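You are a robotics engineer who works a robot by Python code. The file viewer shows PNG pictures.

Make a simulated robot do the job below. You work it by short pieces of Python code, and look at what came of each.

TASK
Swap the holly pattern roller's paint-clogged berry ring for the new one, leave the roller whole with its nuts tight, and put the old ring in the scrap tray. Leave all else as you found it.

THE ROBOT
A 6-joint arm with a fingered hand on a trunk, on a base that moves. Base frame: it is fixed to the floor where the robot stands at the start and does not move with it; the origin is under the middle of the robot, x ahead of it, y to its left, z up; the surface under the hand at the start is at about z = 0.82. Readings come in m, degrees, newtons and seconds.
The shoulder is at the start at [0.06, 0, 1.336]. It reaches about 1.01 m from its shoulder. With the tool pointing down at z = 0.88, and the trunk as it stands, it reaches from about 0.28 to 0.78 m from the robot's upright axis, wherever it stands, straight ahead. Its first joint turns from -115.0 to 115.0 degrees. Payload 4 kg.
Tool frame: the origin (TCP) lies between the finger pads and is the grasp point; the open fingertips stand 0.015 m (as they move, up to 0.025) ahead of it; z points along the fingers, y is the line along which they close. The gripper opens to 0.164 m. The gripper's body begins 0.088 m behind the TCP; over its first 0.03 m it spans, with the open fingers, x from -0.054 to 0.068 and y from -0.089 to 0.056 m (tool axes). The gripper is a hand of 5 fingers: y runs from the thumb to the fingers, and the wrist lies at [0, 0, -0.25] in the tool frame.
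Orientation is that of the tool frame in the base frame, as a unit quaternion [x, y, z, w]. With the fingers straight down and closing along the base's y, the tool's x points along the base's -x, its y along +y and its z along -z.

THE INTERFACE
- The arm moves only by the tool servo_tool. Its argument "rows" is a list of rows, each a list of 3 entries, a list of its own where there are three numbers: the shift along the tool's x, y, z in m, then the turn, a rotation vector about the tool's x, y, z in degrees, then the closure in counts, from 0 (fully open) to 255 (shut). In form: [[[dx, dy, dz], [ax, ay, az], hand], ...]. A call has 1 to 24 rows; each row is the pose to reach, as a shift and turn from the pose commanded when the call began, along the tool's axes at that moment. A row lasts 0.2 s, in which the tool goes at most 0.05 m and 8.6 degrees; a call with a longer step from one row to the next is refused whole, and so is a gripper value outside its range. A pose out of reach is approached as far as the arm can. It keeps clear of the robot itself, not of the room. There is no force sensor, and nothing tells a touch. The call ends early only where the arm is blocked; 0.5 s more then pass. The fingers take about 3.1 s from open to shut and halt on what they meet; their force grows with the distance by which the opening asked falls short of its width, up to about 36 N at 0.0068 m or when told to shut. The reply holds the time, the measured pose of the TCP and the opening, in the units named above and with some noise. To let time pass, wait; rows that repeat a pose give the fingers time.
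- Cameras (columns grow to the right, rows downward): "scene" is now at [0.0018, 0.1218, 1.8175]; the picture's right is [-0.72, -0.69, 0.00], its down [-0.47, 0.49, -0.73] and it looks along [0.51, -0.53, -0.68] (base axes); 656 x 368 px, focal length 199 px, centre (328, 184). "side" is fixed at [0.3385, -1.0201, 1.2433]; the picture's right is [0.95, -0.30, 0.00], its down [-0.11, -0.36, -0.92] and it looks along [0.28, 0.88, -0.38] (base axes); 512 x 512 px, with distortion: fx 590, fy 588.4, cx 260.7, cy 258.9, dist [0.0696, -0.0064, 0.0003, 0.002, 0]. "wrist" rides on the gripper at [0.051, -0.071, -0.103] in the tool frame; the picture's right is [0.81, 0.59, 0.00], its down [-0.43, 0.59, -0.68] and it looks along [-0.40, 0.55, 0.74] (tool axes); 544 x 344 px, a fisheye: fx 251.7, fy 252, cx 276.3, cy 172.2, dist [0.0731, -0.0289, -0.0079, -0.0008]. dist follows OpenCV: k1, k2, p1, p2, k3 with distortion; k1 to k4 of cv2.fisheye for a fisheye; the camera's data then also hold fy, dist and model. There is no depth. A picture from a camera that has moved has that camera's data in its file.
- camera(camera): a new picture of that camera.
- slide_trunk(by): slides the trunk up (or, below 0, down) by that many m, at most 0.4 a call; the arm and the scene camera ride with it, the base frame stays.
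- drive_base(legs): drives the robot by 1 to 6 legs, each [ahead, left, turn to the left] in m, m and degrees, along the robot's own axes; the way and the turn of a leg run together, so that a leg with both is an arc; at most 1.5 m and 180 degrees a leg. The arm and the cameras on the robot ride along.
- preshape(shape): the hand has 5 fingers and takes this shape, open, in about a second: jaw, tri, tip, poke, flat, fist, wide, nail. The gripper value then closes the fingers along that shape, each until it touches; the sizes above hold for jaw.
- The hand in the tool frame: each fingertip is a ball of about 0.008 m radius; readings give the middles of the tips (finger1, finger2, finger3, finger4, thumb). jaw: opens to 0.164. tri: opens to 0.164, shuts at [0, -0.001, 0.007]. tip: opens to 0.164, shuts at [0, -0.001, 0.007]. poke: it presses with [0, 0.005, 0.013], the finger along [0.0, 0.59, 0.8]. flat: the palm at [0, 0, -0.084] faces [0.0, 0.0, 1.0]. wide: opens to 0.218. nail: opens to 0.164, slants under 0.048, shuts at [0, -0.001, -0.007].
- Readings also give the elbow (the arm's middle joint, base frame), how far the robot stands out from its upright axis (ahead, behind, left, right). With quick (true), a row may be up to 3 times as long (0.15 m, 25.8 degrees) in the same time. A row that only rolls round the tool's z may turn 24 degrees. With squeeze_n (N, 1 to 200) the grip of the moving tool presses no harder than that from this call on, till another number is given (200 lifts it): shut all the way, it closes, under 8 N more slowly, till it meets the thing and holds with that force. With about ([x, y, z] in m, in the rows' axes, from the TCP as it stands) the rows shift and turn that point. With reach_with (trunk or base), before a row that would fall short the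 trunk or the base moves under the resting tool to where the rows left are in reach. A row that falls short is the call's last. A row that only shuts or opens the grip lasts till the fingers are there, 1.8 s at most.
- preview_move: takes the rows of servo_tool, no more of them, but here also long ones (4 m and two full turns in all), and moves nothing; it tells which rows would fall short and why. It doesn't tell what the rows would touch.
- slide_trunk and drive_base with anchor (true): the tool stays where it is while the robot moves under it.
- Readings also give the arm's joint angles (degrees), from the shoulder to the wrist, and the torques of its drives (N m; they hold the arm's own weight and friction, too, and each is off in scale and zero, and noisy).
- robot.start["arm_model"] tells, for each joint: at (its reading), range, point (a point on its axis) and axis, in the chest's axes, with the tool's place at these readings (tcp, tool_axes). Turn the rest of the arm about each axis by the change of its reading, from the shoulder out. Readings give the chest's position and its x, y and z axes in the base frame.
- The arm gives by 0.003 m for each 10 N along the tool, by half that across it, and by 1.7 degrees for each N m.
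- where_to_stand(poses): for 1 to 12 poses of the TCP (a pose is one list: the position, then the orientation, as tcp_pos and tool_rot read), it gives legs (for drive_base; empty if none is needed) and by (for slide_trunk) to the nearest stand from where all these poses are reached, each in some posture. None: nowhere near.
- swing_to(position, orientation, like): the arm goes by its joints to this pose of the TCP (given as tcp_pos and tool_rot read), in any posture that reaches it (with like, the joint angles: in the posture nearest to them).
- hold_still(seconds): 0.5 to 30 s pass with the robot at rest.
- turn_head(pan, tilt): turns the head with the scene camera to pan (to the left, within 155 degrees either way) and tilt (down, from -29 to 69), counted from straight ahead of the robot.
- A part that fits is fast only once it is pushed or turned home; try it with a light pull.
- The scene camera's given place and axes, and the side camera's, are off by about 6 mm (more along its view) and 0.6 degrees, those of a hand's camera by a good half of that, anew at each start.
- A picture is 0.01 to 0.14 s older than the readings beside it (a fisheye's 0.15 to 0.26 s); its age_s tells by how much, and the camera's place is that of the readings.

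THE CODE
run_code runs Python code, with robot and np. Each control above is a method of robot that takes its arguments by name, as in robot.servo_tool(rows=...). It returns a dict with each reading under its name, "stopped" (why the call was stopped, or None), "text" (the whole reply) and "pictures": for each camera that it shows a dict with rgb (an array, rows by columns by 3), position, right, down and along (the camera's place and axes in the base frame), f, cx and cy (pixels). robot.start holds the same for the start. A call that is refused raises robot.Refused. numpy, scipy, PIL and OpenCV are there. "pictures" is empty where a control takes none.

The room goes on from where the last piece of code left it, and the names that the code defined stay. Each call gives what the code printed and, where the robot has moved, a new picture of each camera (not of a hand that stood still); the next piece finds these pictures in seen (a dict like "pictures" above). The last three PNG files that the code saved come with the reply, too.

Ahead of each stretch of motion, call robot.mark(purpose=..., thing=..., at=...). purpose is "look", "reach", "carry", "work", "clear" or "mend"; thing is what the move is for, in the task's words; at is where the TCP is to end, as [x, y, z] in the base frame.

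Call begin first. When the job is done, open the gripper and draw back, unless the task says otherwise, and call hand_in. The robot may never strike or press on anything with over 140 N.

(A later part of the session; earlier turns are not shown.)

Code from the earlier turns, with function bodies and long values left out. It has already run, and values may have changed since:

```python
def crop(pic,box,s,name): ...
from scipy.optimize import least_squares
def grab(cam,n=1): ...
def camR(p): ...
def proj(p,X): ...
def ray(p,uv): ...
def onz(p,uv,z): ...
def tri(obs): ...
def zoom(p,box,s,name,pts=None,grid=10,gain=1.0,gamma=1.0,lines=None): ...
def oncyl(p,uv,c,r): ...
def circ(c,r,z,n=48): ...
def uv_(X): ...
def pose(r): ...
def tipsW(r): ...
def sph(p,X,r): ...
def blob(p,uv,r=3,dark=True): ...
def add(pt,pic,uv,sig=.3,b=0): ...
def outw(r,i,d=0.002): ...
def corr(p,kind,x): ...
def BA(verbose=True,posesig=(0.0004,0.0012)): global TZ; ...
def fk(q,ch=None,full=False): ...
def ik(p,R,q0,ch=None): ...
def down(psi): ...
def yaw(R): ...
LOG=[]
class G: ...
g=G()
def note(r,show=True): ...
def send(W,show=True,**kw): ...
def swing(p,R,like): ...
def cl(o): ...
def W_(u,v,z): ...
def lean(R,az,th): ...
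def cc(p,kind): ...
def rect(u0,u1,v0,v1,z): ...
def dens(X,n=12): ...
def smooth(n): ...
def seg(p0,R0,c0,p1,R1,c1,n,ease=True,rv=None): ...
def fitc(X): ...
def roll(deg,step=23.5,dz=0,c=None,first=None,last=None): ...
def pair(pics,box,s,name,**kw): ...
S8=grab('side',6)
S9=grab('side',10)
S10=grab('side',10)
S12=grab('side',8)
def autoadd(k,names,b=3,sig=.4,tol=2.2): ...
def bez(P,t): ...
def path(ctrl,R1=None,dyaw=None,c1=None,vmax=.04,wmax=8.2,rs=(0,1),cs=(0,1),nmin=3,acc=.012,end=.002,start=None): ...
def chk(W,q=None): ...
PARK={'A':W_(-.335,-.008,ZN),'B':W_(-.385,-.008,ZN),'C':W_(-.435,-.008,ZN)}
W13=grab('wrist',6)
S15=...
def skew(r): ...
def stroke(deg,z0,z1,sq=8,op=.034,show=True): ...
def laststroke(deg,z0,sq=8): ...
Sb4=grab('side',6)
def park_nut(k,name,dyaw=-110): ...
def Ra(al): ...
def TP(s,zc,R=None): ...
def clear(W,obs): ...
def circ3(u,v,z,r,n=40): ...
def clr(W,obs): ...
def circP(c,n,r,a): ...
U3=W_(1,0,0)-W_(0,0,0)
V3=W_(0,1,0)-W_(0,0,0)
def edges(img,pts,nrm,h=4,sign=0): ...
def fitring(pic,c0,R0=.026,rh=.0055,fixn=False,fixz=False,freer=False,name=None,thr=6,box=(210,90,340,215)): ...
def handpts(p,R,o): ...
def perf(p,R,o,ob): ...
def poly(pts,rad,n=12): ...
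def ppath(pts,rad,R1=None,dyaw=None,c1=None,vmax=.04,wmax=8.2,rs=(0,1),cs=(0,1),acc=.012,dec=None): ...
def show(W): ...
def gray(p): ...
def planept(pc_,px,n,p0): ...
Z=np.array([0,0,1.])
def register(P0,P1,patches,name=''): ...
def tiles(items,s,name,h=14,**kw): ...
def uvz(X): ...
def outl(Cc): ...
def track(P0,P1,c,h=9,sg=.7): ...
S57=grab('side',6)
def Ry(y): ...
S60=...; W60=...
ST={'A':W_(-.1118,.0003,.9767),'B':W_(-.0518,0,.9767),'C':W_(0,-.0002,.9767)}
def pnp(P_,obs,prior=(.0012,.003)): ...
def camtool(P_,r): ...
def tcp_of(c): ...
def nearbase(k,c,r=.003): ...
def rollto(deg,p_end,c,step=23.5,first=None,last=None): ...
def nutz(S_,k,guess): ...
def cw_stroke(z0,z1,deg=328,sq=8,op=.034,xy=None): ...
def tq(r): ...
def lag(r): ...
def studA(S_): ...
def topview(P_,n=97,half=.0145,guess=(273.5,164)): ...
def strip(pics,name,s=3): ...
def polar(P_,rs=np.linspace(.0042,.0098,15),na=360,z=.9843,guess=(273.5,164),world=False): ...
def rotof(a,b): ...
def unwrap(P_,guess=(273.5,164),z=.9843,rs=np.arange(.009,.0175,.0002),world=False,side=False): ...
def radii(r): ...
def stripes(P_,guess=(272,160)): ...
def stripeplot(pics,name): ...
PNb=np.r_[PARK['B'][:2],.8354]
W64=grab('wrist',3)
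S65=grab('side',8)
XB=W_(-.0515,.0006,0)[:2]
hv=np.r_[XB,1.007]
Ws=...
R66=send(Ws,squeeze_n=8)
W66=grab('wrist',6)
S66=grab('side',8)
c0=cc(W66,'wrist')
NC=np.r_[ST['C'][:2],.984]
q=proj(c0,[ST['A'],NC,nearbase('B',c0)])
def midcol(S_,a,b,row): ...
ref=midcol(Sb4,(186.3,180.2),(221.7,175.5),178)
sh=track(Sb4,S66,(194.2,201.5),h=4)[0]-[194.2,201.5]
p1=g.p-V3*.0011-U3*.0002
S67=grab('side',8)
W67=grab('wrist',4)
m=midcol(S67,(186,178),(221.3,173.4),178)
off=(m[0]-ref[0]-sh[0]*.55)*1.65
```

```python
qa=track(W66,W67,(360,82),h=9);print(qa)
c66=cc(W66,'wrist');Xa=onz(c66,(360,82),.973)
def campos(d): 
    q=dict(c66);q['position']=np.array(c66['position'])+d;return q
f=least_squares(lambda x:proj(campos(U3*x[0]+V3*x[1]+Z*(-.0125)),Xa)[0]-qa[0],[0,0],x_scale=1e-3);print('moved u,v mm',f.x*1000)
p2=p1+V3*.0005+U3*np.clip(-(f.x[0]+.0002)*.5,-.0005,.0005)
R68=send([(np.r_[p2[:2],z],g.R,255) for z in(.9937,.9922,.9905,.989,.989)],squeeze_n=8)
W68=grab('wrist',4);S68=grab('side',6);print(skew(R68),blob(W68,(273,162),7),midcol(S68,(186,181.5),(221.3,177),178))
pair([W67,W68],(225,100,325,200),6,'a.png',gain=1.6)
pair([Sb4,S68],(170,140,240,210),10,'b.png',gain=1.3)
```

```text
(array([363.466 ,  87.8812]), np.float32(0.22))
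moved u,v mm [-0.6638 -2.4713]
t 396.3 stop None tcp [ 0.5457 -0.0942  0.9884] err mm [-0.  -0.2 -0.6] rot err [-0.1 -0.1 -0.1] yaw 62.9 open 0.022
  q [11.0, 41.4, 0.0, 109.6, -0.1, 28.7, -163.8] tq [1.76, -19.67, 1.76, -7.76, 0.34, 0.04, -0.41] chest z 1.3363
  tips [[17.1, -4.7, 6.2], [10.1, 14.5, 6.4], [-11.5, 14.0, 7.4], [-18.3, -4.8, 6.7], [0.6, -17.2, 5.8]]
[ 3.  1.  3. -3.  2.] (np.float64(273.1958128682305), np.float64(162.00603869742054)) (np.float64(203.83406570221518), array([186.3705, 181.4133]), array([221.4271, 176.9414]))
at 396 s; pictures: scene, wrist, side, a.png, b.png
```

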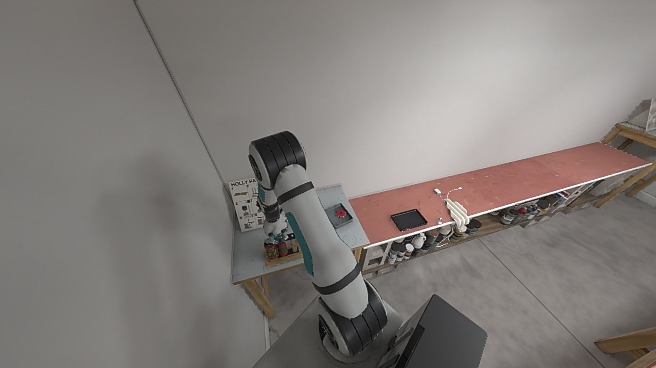

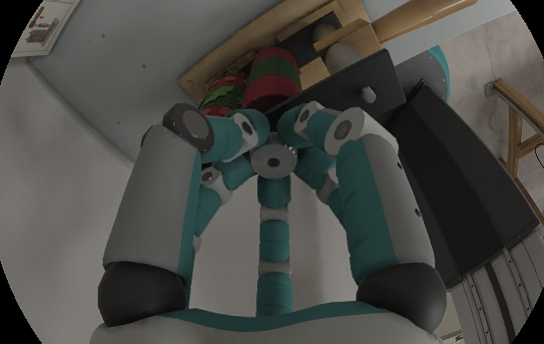

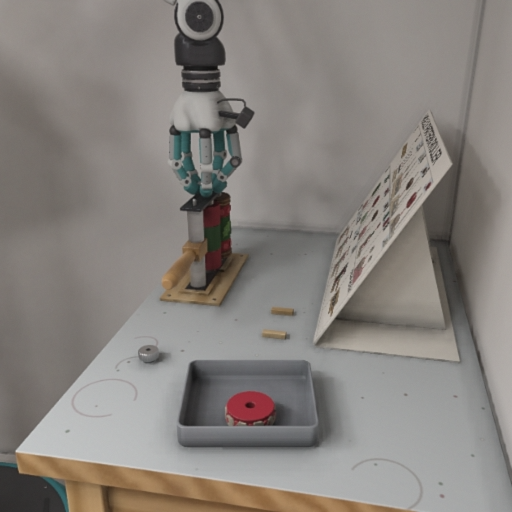

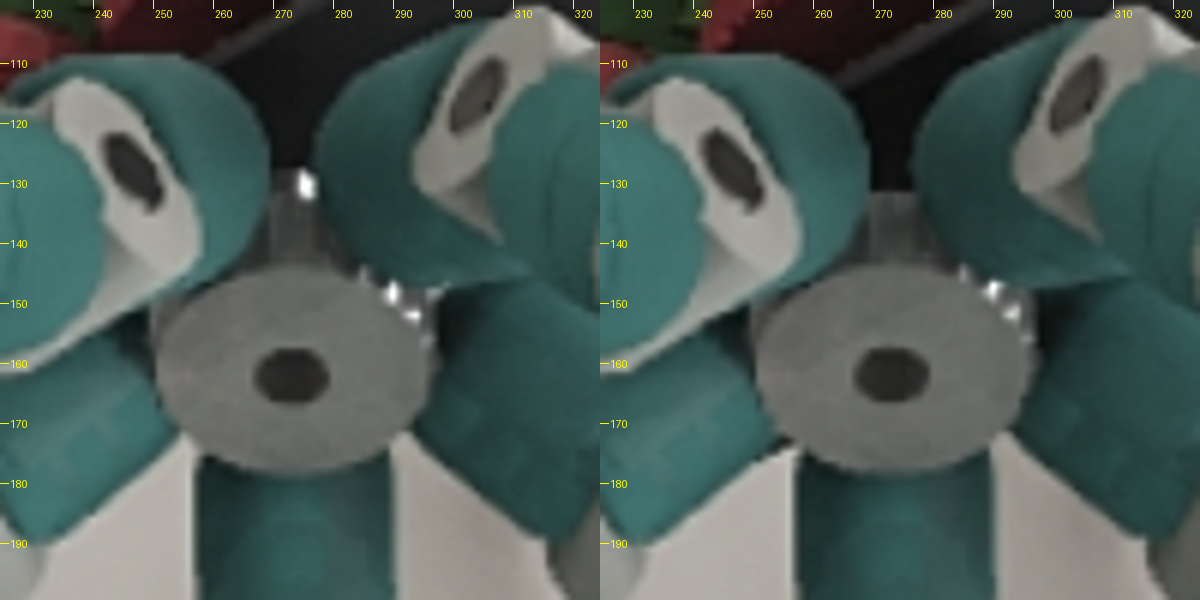

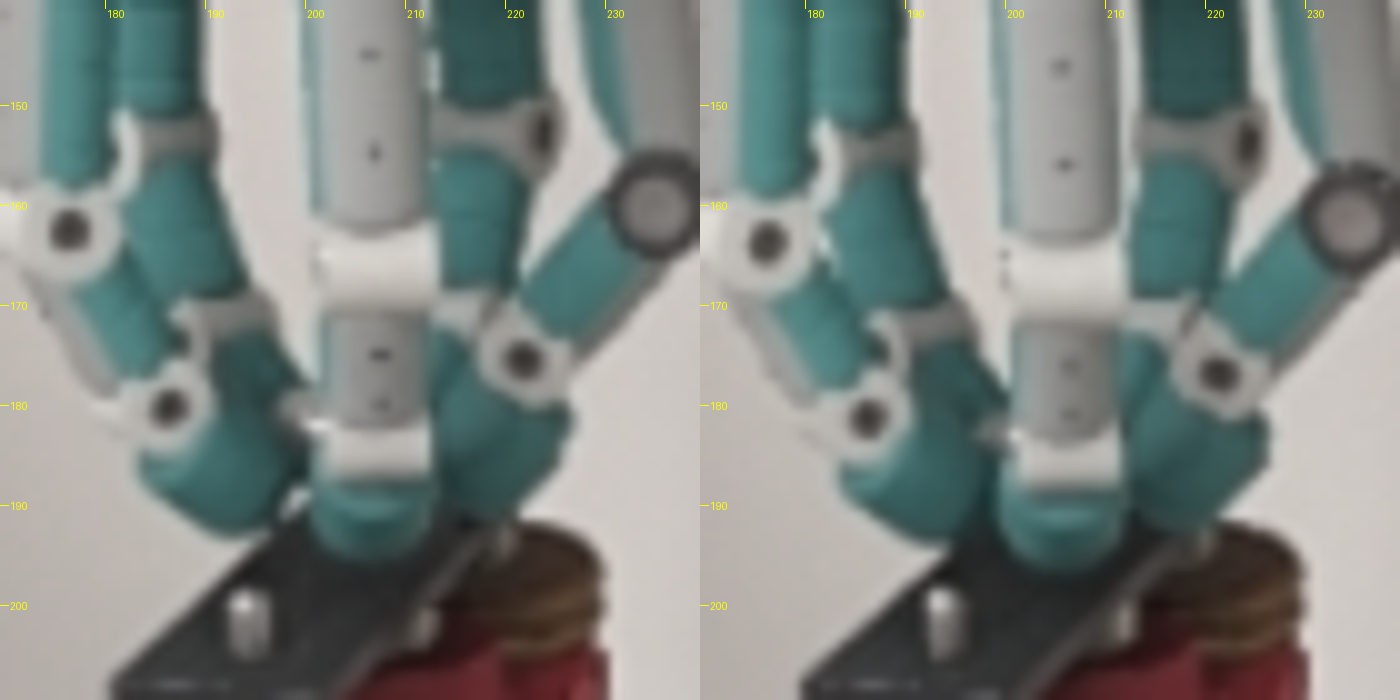

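```python
XB=(p2[:2]+np.array([.5458,-.0939]))/2;print(uvz(np.r_[XB,0]))
robot.mark(purpose='work',thing='nut of the inker rod',at=[float(XB[0]),float(XB[1]),.986])
r=send(rollto(-328,np.r_[XB,.9872],255,first=10,last=3),squeeze_n=8);print(skew(r),radii(r))
HS=[grab('side',6)];HWb=[grab('wrist',3)];print(np.round(blob(HWb[-1],(273,163),7),1))
if np.abs(skew(r)).max()<8:
    r=cw_stroke(.9876,.9866);HS.append(grab('side',6));HWb.append(grab('wrist',3));print(np.round(blob(HWb[-1],(273,163),7),1))
tiles([(s,(205,184)) for s in HS]+[(S15,(205,184))],26,'a.png',h=9,gain=1.6)
```

```text
[-51.4   0.    0. ]
t 399.9 stop None tcp [ 0.5469 -0.0948  0.9865] err mm [ 1.1 -0.8 -0.7] rot err [ 0.1  0.2 -0.1] yaw 94.9 open 0.0211
  q [11.1, 41.8, 0.0, 109.2, 0.2, 29.1, 163.8] tq [0.45, -19.01, 1.74, -7.93, 0.08, -0.33, -0.35] chest z 1.3363
  tips [[17.1, -4.7, 6.2], [10.1, 14.5, 6.4], [-11.5, 14.0, 7.4], [-17.2, -5.8, 7.3], [0.6, -18.7, 5.8]]
[3. 1. 3. 1. 2.] [17.7 17.7 18.1 18.2 18.7]
[272.8 162.1]
t 408.7 stop None tcp [ 0.5451 -0.0936  0.9851] err mm [-0.7  0.4 -1.5] rot err [ 0.1  0.2 -0.3] yaw 94.7 open 0.0219
  q [11.1, 41.9, 0.0, 109.3, 0.3, 28.9, 163.9] tq [2.22, -20.46, 1.52, -7.65, -0.13, 0.05, -0.37] chest z 1.3363
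  tips [[17.1, -4.9, 6.3], [11.3, 15.5, 5.5], [-11.5, 13.8, 6.2], [-17.1, -5.8, 6.8], [0.2, -17.4, 5.7]]
skew [ 2. -0.  4.  1.  1.]
[273.5 162.4]
at 409 s; pictures: scene, wrist, side, a.png
```

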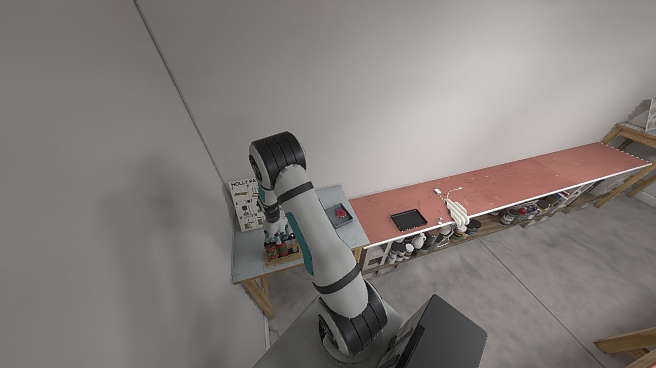

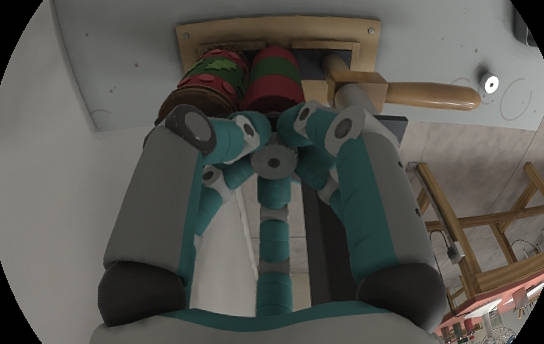

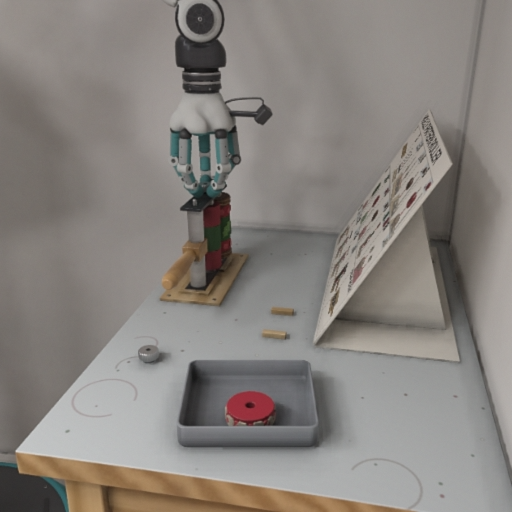

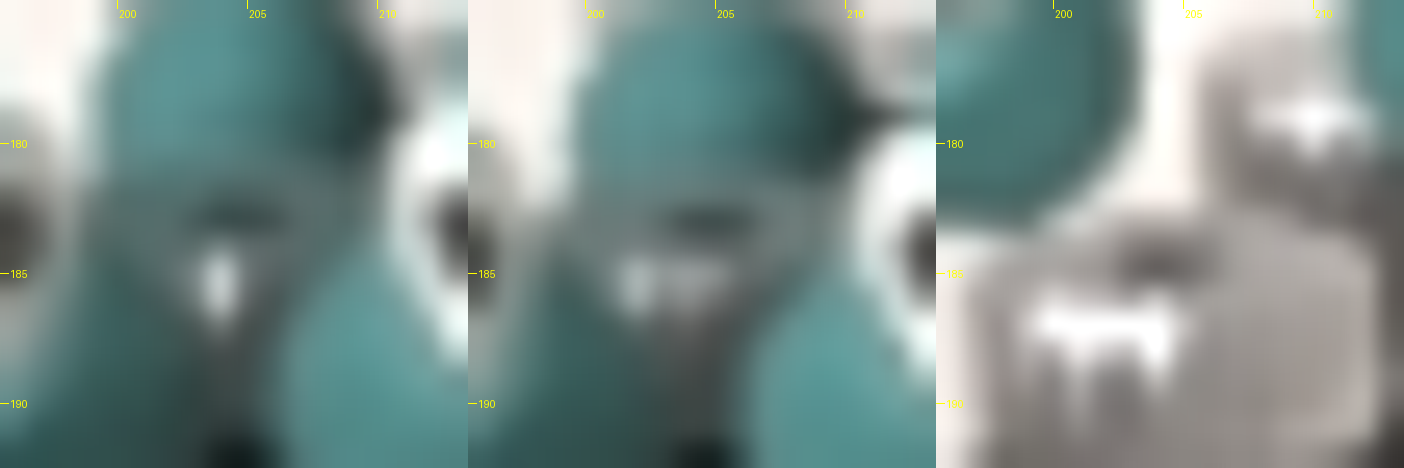

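```python
for z0,z1 in((.9870,.9862),(.9864,.9860)):
    r=cw_stroke(z0,z1);HS.append(grab('side',6));HWb.append(grab('wrist',3));print(np.round(blob(HWb[-1],(273,163),7),1))
    if np.abs(skew(r)).max()>8: break
tiles([(s,(205,184)) for s in HS[2:]]+[(S15,(205,184))],26,'a.png',h=9,gain=1.6)
```

```text
t 417.7 stop None tcp [ 0.5456 -0.0944  0.9857] err mm [-0.2 -0.4 -0.5] rot err [-0.3 -0.2 -0.4] yaw 94.6 open 0.0218
  q [11.0, 41.9, 0.0, 109.5, -0.3, 28.4, 164.7] tq [-1.42, -20.26, 2.01, -7.76, 0.5, 0.06, -0.33] chest z 1.3363
  tips [[15.1, -5.6, 6.5], [11.6, 14.5, 6.5], [-11.2, 15.5, 6.8], [-19.0, -6.1, 6.5], [-0.1, -17.5, 5.9]]
skew [-2. -3. -0. -0. -0.]
[272.2 162.8]
t 426.9 stop None tcp [ 0.5447 -0.0932  0.9858] err mm [-1.1  0.8 -0.2] rot err [-0.1  0.2  0.3] yaw 95.3 open 0.021
  q [11.0, 41.9, 0.0, 109.4, -0.3, 28.7, 164.1] tq [0.27, -22.38, 1.94, -8.65, 0.3, -0.04, -0.22] chest z 1.3362
  tips [[15.5, -5.0, 5.6], [9.7, 13.7, 6.0], [-10.5, 14.7, 5.5], [-15.2, -5.7, 5.8], [-0.2, -16.8, 6.1]]
skew [ 0.  1. -0.  3. -1.]
[273.6 162.2]
at 427 s; pictures: scene, wrist, side, a.png
```

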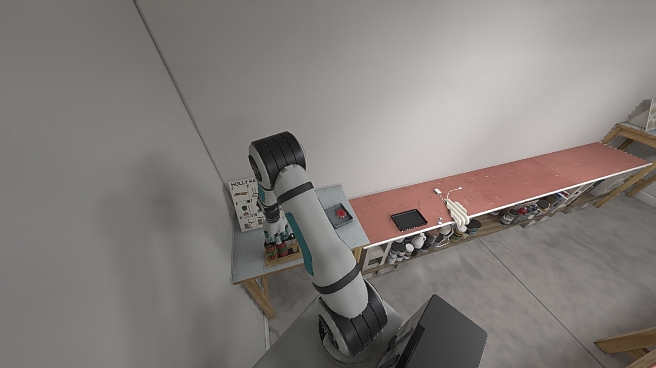

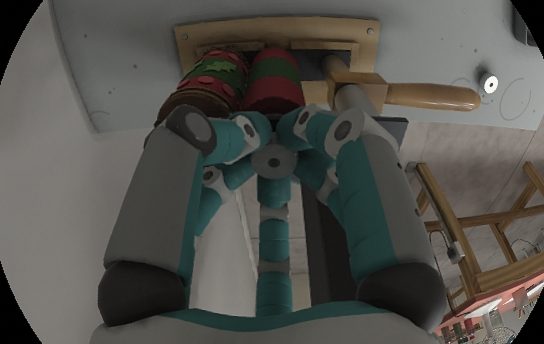

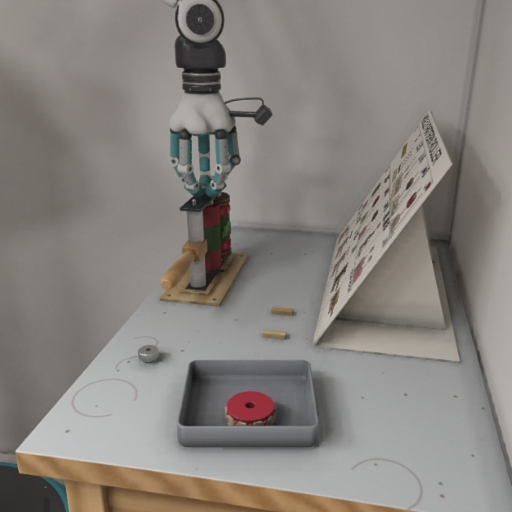

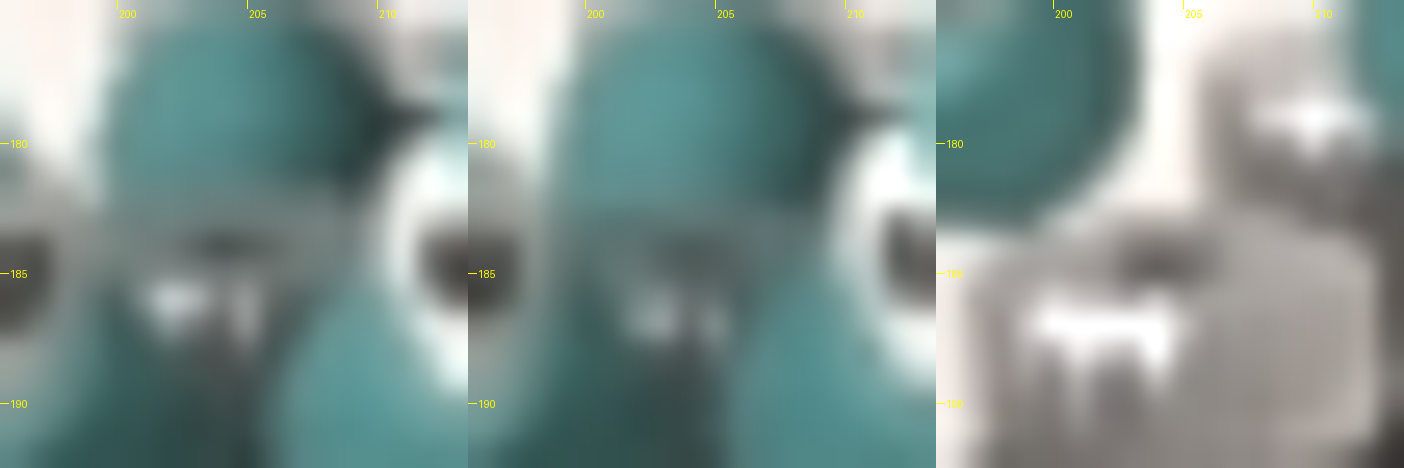

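```python
pair(HWb[1:],(230,110,320,200),5.5,'a.png',gain=1.9)
print(radii(r),[robot.camera(camera='side')['joint torques'] for i in range(3)])
for l in LOG[-6:]: print(l['time_s'],l['joint torques'],radii(l),l['opening'],l['tcp_pos'])
```

```text
Traceback (most recent call last):
  File "code126", line 2, in <module>
    print(radii(r),[robot.camera(camera='side')['joint torques'] for i in range(3)])
                    ~~~~~~~~~~~~~~~~~~~~~~~~~~~^^^^^^^^^^^^^^^^^
KeyError: 'joint torques'
at 427 s; pictures: a.png
```

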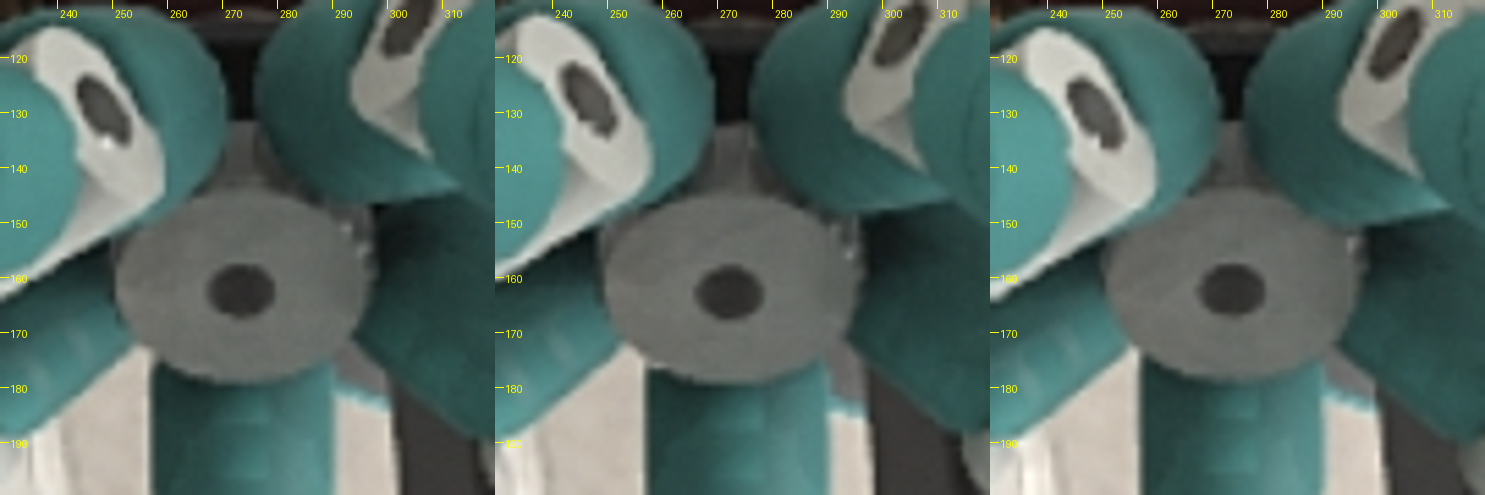

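```python
send([(g.p,g.R,cl(.034))]+rollto(230,np.r_[XB,.9862],cl(.034)),show=False);print(radii(g.r),tq(g.r))
r=send([(g.p,g.R,255)],squeeze_n=24,show=False);tot=0;print(tq(r),radii(r),skew(r),r['opening'],r['tcp_pos'])
TB=[grab('wrist',8)]
def snug(maxdeg=220,sq=24,pics=None):
    global tot
    step=12;hi=0
    while tot<maxdeg:
        r=send(rollto(-step,g.p,255,step=12),squeeze_n=sq,show=False);tot+=step;pics.append(grab('wrist',8));sA=studA(grab('side',3))
        T=tq(r)+.34
        print(tot,'T %.2f'%T,lag(r),radii(r),skew(r),r['opening'],r['tcp_pos'][2],r['joint torques'][1],sA,np.round(blob(pics[-1],(273,163),7),1))
        if T>.12 or lag(r)>.5: step=8;hi+=1
        else: step=24 if hi==0 else 8
        if T>.33 or hi>=5 or abs(skew(r).mean())>9 or r['stopped'] or abs(sA[0])>2.5 or radii(r).mean()<15.3: break
    return r
r=snug(pics=TB)
pair(TB[-4:],(240,120,310,195),5.3,'a.png',gain=2)
```

```text
[24.6 25.3 25.1 24.3 25.3] -0.4
-0.37 [19.2 17.7 16.3 18.5 17.7] [ 1.  3.  1. -0. -1.] 0.022 [0.5462, -0.0933, 0.9866]
12 T -0.04 0.2 [18.6 17.7 16.3 17.1 17.7] [-2.  3.  1. -1. -1.] 0.0229 0.9863 -20.15 [-0.3  1.1] [273.7 159.2]
36 T 0.02 -0.2 [18.8 17.7 16.3 17.9 17.7] [-2.  3.  1.  2. -1.] 0.0229 0.9862 -20.57 [-0.3  1.1] [273.9 159.2]
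60 T 0.01 -0.1 [18.8 17.7 16.3 17.9 17.7] [-2.  3.  1.  2. -1.] 0.0227 0.9862 -20.02 [-0.3  1.1] [273.7 159.4]
84 T -0.06 -0.1 [18.8 17.7 16.3 17.9 17.7] [-2.  3.  1.  2. -1.] 0.0227 0.9868 -20.16 [-0.3  1. ] [273.6 159.1]
108 T 0.05 -0.2 [18.8 17.7 16.3 17.9 17.7] [-2.  3.  1.  2. -1.] 0.0227 0.9867 -19.57 [-0.3  1.1] [273.5 159.1]
132 T 0.01 -0.1 [18.8 17.7 16.3 17.9 17.7] [-2.  3.  1.  2. -1.] 0.0227 0.9866 -20.89 [-0.3  1.1] [273.6 159.2]
156 T 0.09 -0.0 [18.8 17.7 16.3 17.9 17.7] [-2.  3.  1.  2. -1.] 0.0225 0.9866 -19.95 [-0.1  1.2] [273.6 159.2]
180 T 0.04 -0.0 [18.1 16.8 17.4 17.3 17.7] [-0. -6. -4. -2. -1.] 0.0225 0.9867 -20.06 [-0.3  1.3] [273.6 159.2]
204 T 0.16 0.2 [17.8 16.8 16.9 16.9 18.1] [-3. -6. -4.  0.  2.] 0.0233 0.986 -22.16 [0.3 1.1] [274.1 159.1]
212 T 0.22 0.8 [17.8 16.8 16.9 16.9 18.1] [-3. -6. -4.  0.  2.] 0.0233 0.9861 -21.38 [0.4 1.3] [274. 159.]
220 T 0.20 0.4 [18.4 18.7 17.  15.2 16. ] [ 8. -2. 42.  1.  0.] 0.0228 0.9856 -21.45 [-0.1  1.2] [275.  159.2]
at 441 s; pictures: scene, wrist, side, a.png
```

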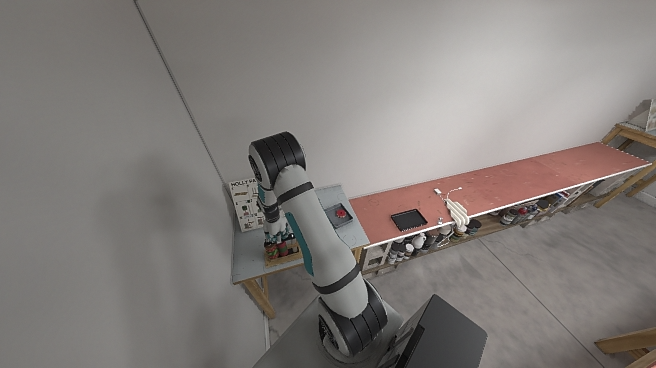

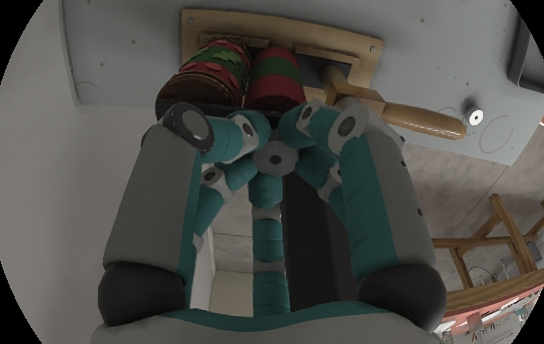

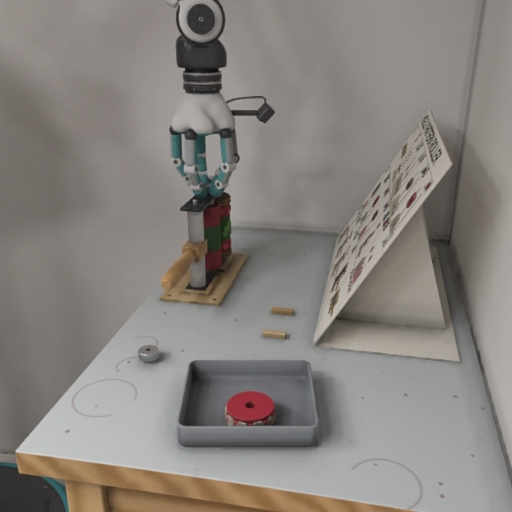

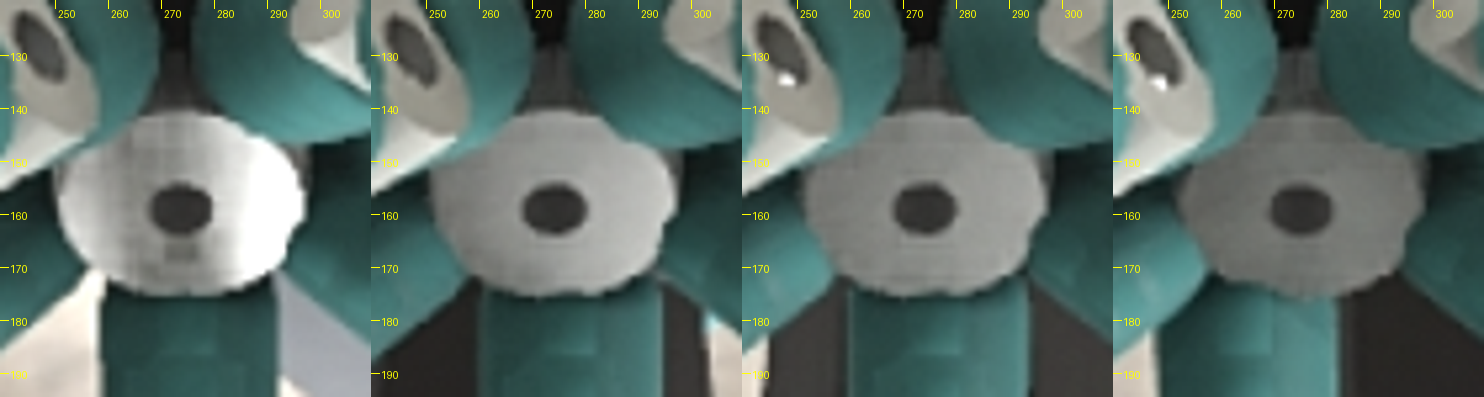

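```python
send([(g.p,g.R,cl(.034))]+rollto(70,np.r_[XB,.9858],cl(.034)),show=False);print(radii(g.r),skew(g.r),tq(g.r),g.r['tcp_pos'])
Wo=grab('wrist',12);So=grab('side',6);print(blob(Wo,(273,161),7),studA(So))
r=send([(g.p,g.R,255),(g.p,g.R,255)],squeeze_n=22,show=False);print(tq(r),radii(r),skew(r),r['opening'],r['tcp_pos'])
TB2=[Wo,grab('wrist',12)];tot=0
for i in range(5):
    r=send(rollto(-6,g.p,255,step=6),squeeze_n=28,show=False);tot+=6;TB2.append(grab('wrist',12));sA=studA(grab('side',3));T=tq(r)+.34
    print(tot,'T %.2f'%T,lag(r),radii(r),skew(r),r['opening'],r['tcp_pos'][2],r['joint torques'][1],sA,np.round(blob(TB2[-1],(273,163),7),1))
    if np.abs(skew(r)).max()>12 or r['stopped'] or abs(sA[0])>2.5 or radii(r).mean()<15.3 or (T>.35 and i>=2): break
pair(TB2[-5:],(245,120,305,190),5,'a.png',gain=2.2)
stripeplot(TB2,'b.png')
```

```text
[23.8 25.1 25.3 24.9 24.8] [-2. -3.  2. -2.  2.] -0.31 [0.5459, -0.0927, 0.9849]
(np.float64(273.6020894311139), np.float64(160.53996045818582)) [-0.4  1.1]
-0.33 [18.4 17.7 18.1 16.9 16.8] [-2.  1. -2.  2.  0.] 0.0218 [0.5452, -0.0935, 0.986]
6 T 0.05 -0.0 [18.6 18.6 17.3 16.5 16.8] [-10.  -5.  -7.  -3.   0.] 0.0219 0.9858 -20.09 [0.2 1.1] [275.6 161.5]
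12 T 0.37 0.7 [18.6 18.4 17.5 15.3 17.9] [-10.  -9. -12.  -2.  -1.] 0.0217 0.9859 -23.62 [0.2 1.1] [276.4 161.2]
18 T 0.30 0.7 [17.9 18.2 16.8 16.1 15.2] [19. -5. 36.  1.  1.] 0.0218 0.985 -23.59 [0.4 1.2] [276.  160.8]
[np.float64(175.1), np.float64(175.0), np.float64(169.1), np.float64(163.6), np.float64(157.9)]
at 448 s; pictures: scene, wrist, side, a.png, b.png
```

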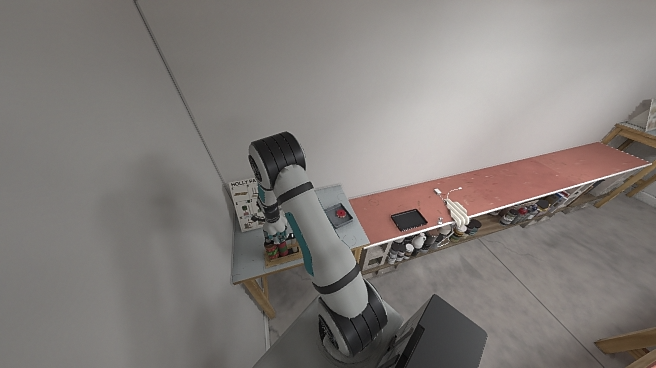

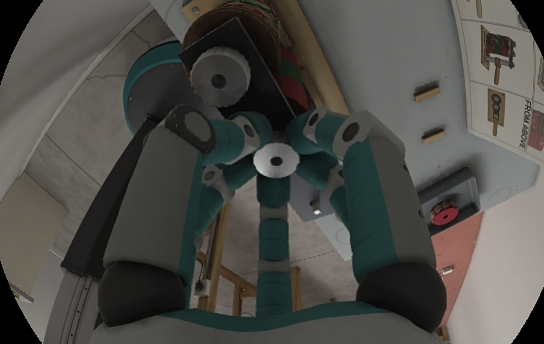

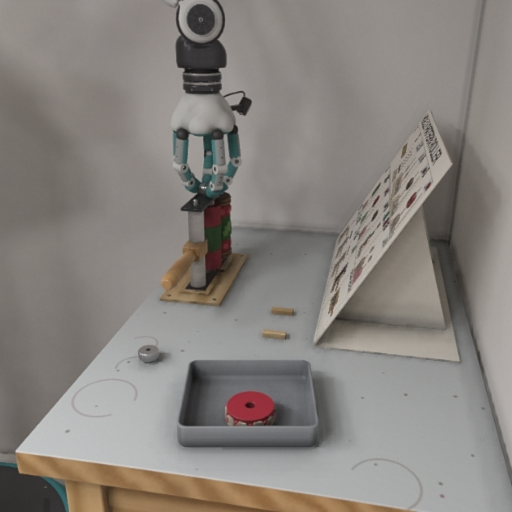

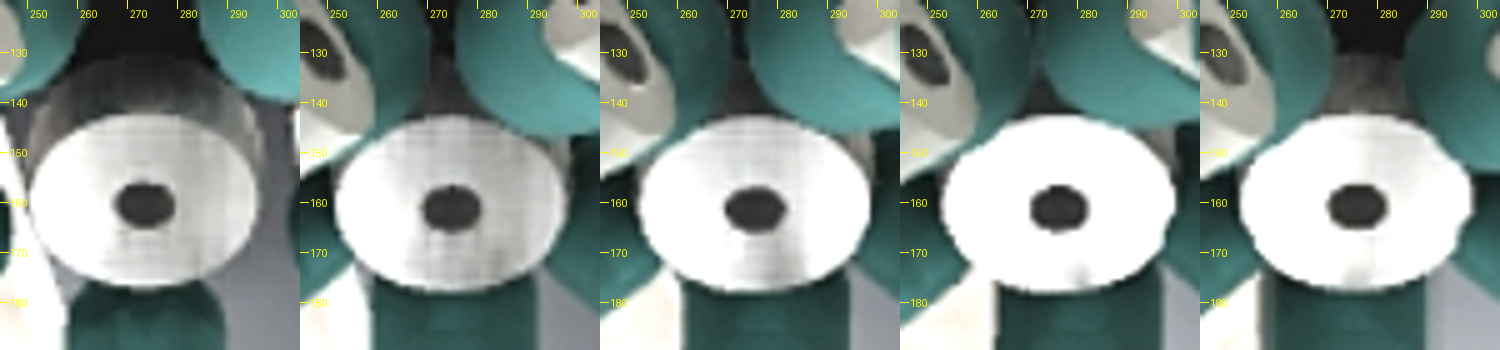

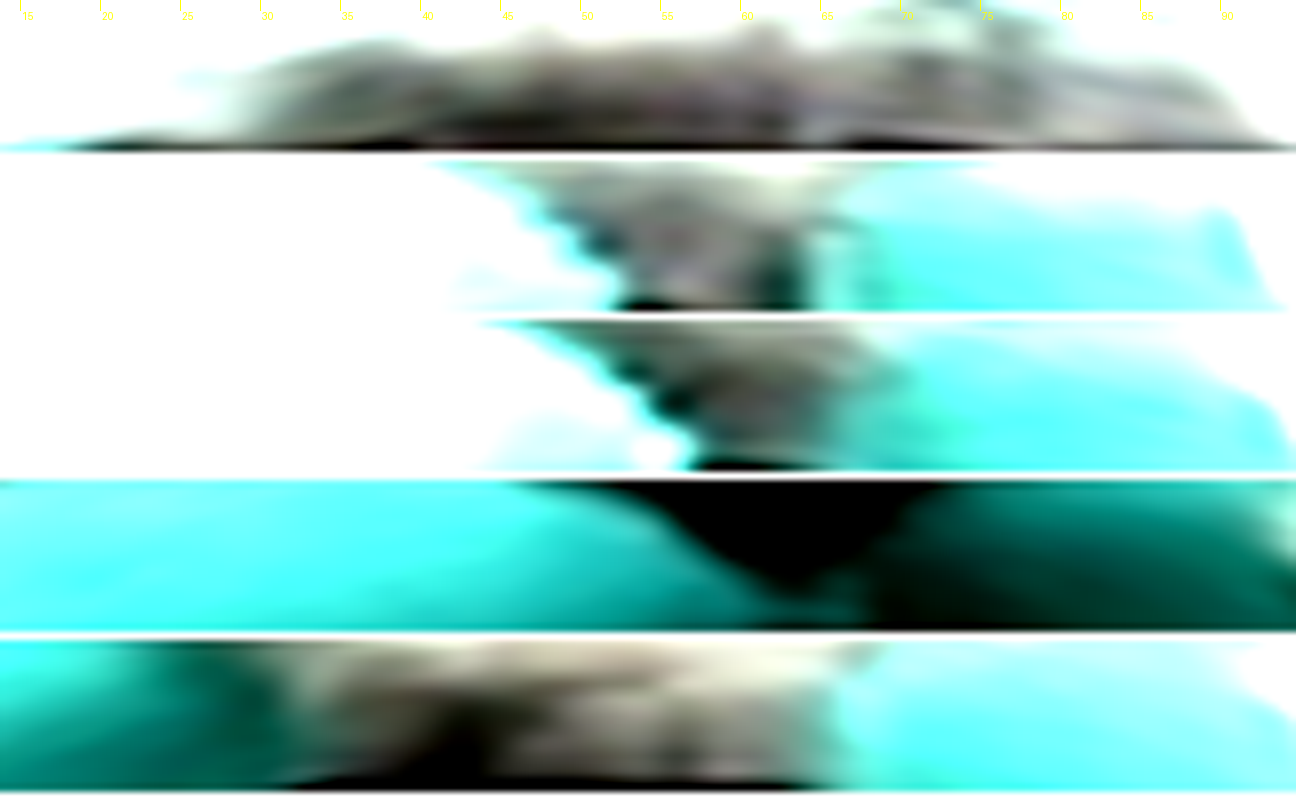

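```python
robot.mark(purpose='clear',thing='nut of the inker rod',at=[float(g.p[0]),float(g.p[1]),1.02])
r=send([(g.p+[0,0,.001],g.R,cl(.036)),(g.p+[0,0,.001],g.R,cl(.036))],squeeze_n=8,show=False)
print(radii(r),skew(r),r['opening'],r['tcp_pos'])
Wr=grab('wrist',6);Sr=grab('side',8);print(blob(Wr,(273,160),7),studA(Sr))
qa=blob(Sr,(148,349.5),3);q0=blob(S57,(145.7,350.5),3);Sc=cc(Sr,'side')
dA=onz(Sc,qa,.8345)-onz(Sc,q0,.8345);print(qa,q0,np.round(dA*1000,1))
PNa=np.r_[PARK['A'][:2]+dA[:2],.8354];print(uvz(PNa))
zoom(W13,(205,80,345,220),5,'b.png',gain=1.4)
pair([S57,Sr],(125,335,175,375),12,'a.png')
```

```text
[26.5 26.6 27.1 26.5 26.1] [ 2. -2.  1.  1.  0.] 0.0366 [0.5455, -0.0939, 0.9868]
(np.float64(273.9587235993465), np.float64(158.28957845868314)) [-0.5  0.9]
(np.float64(147.74082618190766), np.float64(349.1728799483252)) (np.float64(145.68547839865897), np.float64(350.53545410139003)) [3.  2.6 0. ]
[-329.3   -2.9  835.4]
at 450 s; pictures: scene, wrist, side, b.png, a.png
```

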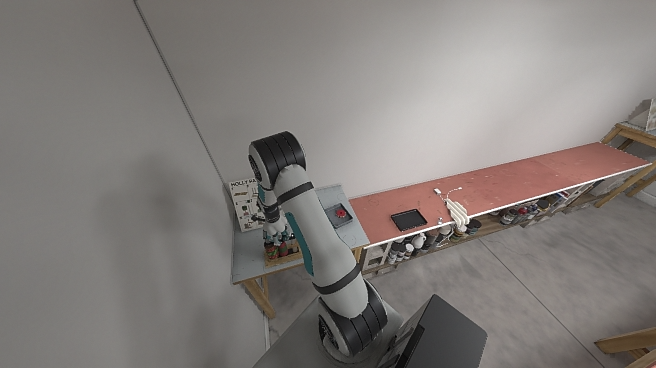

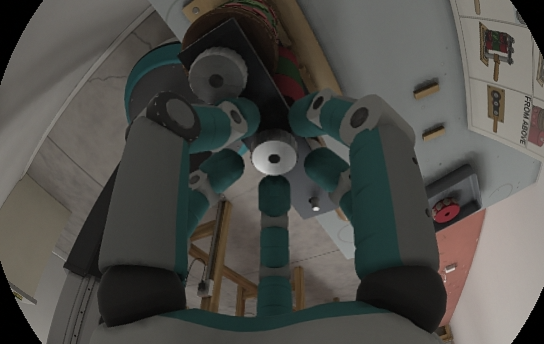

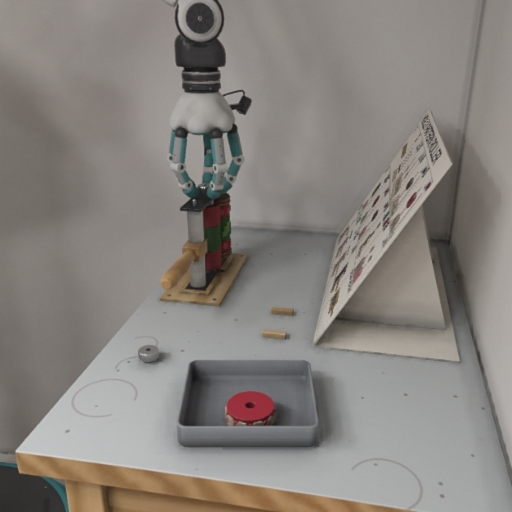

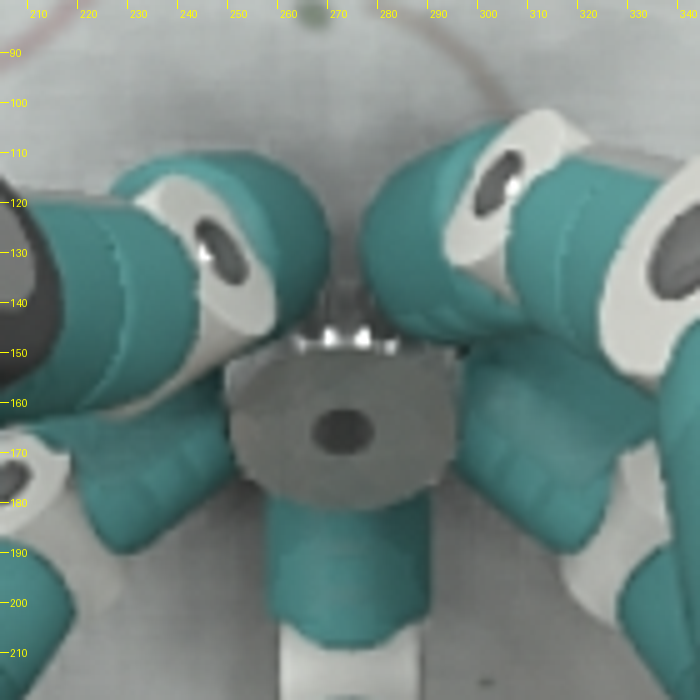

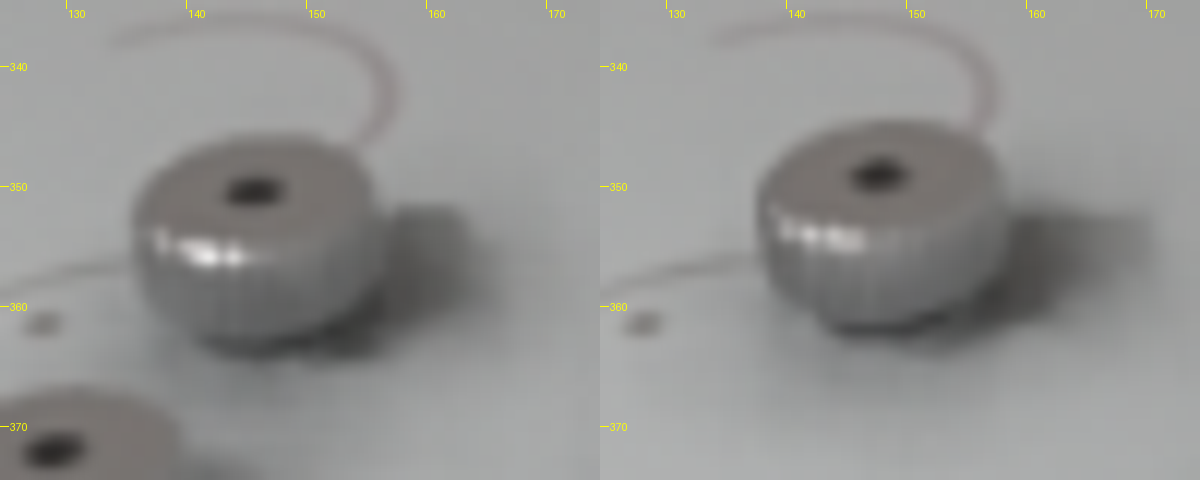

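```python
IDLE=[.026,.0075]
dy=(-36-yaw(g.R))%360;print(dy)
Ws=ppath([np.r_[g.p[:2],1.04],np.r_[PNa[:2],1.03],PNa],[.035,.09],dyaw=dy,rs=(.05,.82),vmax=.044,wmax=8.5,acc=.01,dec=.0055)
OB5={'h1':(-.24,0,.013,.912),'h2':(-.22,0,.013,.912),'h3':(-.2,0,.013,.912),'A':(-.112,0,.005,.977),'nC':(0,0,.013,.985),'nB':(-.052,0,.013,.985)}
c_=clr(Ws[2:-2],OB5);print(len(Ws),c_,clr(Ws[-2:],OB5));Q=chk(Ws)
robot.mark(purpose='reach',thing='nut of the handle post',at=[float(x) for x in PNa])
R69=send(Ws[:len(Ws)-7],show=False) if len(Ws)>24 else None
R69=send(Ws[len(Ws)-7:] if len(Ws)>24 else Ws)
W69=grab('wrist',3);q=blob(W69,(273,161),7);print(q)
if abs(q[0]-273.5)<5 and abs(q[1]-162)<4.5:
    R70=send([(g.p,g.R,255)],squeeze_n=8);W70=grab('wrist',3);print(skew(R70),radii(R70),blob(W70,(273,162),7))
    pair([W69,W70],(205,90,345,220),5,'a.png',gain=1.4)
```

```text
167.0
28 {'h1': 28, 'h2': 45, 'h3': 63, 'A': 40, 'nC': 28, 'nB': 24, 'table': 10, 'wall': 163, 'card': 161} {'h1': 28, 'h2': 45, 'h3': 63, 'A': 157, 'nC': 259, 'nB': 208, 'table': -2, 'wall': 481, 'card': 155}
rows 28 q min [ 11.  33.   0. 101.  -0.  16. -98.] max [ 44.  63.   0. 116.   0.  33. 102.] end [ 44.  63.   0. 101.  -0.  16. -98.]
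t 457.8 stop None tcp [ 0.4052 -0.3343  0.8355] err mm [-1.1  0.1  0.1] rot err [ 0.1 -0.   0.1] yaw -35.9 open 0.0366
  q [44.1, 62.5, 0.0, 101.6, 0.1, 15.9, -98.2] tq [0.31, -21.27, 1.92, -5.15, 0.12, 0.04, -0.35] chest z 1.337
  tips [[25.5, -7.1, 7.2], [16.3, 21.0, 7.6], [-16.3, 21.7, 7.3], [-25.1, -8.4, 6.2], [0.2, -26.1, 5.7]]
(np.float64(272.3105193911588), np.float64(164.671739224688))
t 459.3 stop None tcp [ 0.4062 -0.3347  0.835 ] err mm [-0.1 -0.3 -0.4] rot err [-0.  -0.1  0.1] yaw -35.9 open 0.0224
  q [44.1, 62.5, 0.0, 101.6, 0.2, 15.8, -98.2] tq [1.5, -19.98, 1.55, -4.6, 0.2, 0.41, -0.41] chest z 1.3369
  tips [[16.8, -5.7, 6.1], [11.3, 14.0, 7.3], [-11.6, 15.0, 6.5], [-18.5, -5.6, 5.7], [-0.1, -18.1, 6.1]]
[-1. -3.  2. -1. -0.] [17.7 18.  19.  19.3 18.1] (np.float64(272.92428721220193), np.float64(161.9367086157147))
at 459 s; pictures: scene, wrist, side, a.png
```

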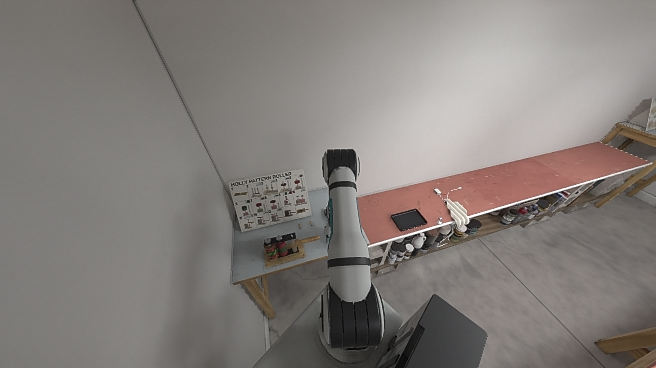

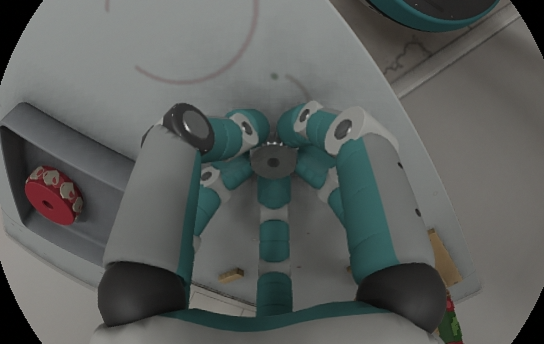

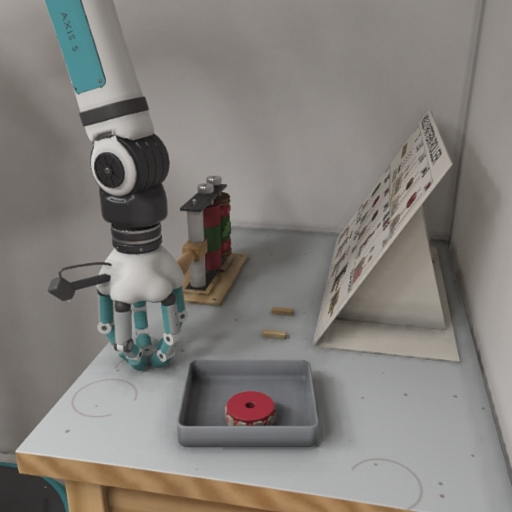

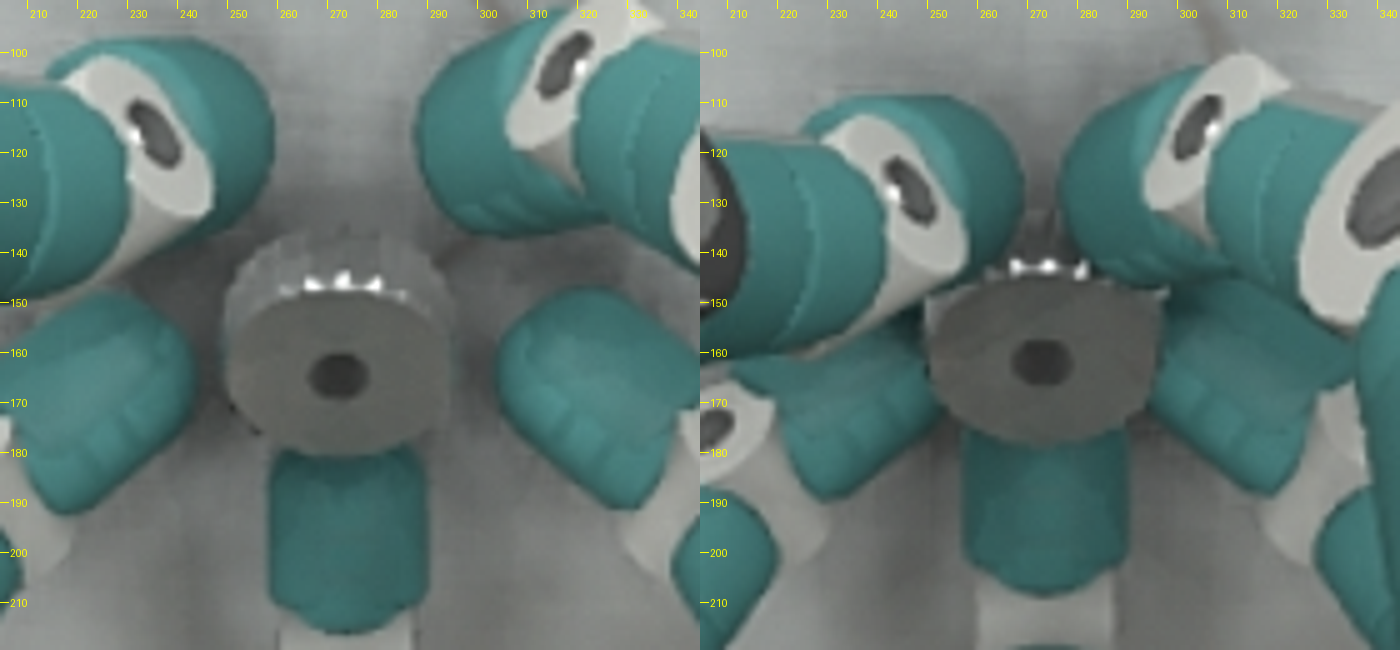

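```python
S70=grab('side',8)
print('stud shifts',track(S60,S70,(194.3,201.5),h=3),track(S60,S70,(184,208),h=4))
XA=W_(-.1116,-.0002,0)[:2];hv=np.r_[XA,1.007]
Ws=ppath([np.r_[g.p[:2],1.04],np.r_[XA,1.04],hv],[.09,.035],dyaw=56-yaw(g.R),rs=(.22,.92),vmax=.04,wmax=8.5,acc=.009,dec=.0045)
Q=chk(Ws);IDLE=[.02,.0075];print(clr(Ws[:-3],OB5))
robot.mark(purpose='carry',thing='nut of the handle post',at=[float(XA[0]),float(XA[1]),.99])
R71=send(Ws,squeeze_n=8)
W71=grab('wrist',6);S71=grab('side',8);print(skew(R71),blob(W71,(273,162),7))
tiles([(W60,(274,128)),(W66,(274,128)),(W71,(274,128))],15,'a.png',h=16,gain=1.8,gamma=.8)
pair([S12,S71],(160,150,230,220),10,'b.png',gain=1.3)
pair([S8,S9,S10],(160,150,230,220),7,'c.png',gain=1.3)
```

```text
stud shifts (array([193.7675, 201.515 ]), np.float32(0.09)) (array([182.941 , 208.0323]), np.float32(0.07))
rows 20 q min [  18.   32.    0.  102.   -0.   16. -164.] max [ 44.  62.   0. 116.   0.  32. -98.] end [  18.   38.    0.  113.    0.   29. -164.]
{'h1': 31, 'h2': 49, 'h3': 67, 'A': 32, 'nC': 81, 'nB': 38, 'table': 3, 'wall': 267, 'card': 161}
t 464.3 stop None tcp [ 0.5161 -0.1448  1.0075] err mm [0.2 1.4 0.5] rot err [-0.1  0.1 -0.2] yaw 55.8 open 0.022
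  q [17.8, 37.6, 0.0, 113.2, 0.0, 29.2, -163.6] tq [0.46, -18.75, 1.79, -8.18, 0.26, 0.15, -0.43] chest z 1.3365
  tips [[16.7, -4.8, 7.3], [10.3, 15.0, 6.7], [-11.3, 14.4, 6.8], [-18.5, -5.6, 5.7], [-0.1, -18.1, 6.1]]
[ 2.  2.  2. -1. -0.] (np.float64(273.4606674229467), np.float64(162.23319523937016))
at 464 s; pictures: scene, wrist, side, a.png, b.png, c.png
```

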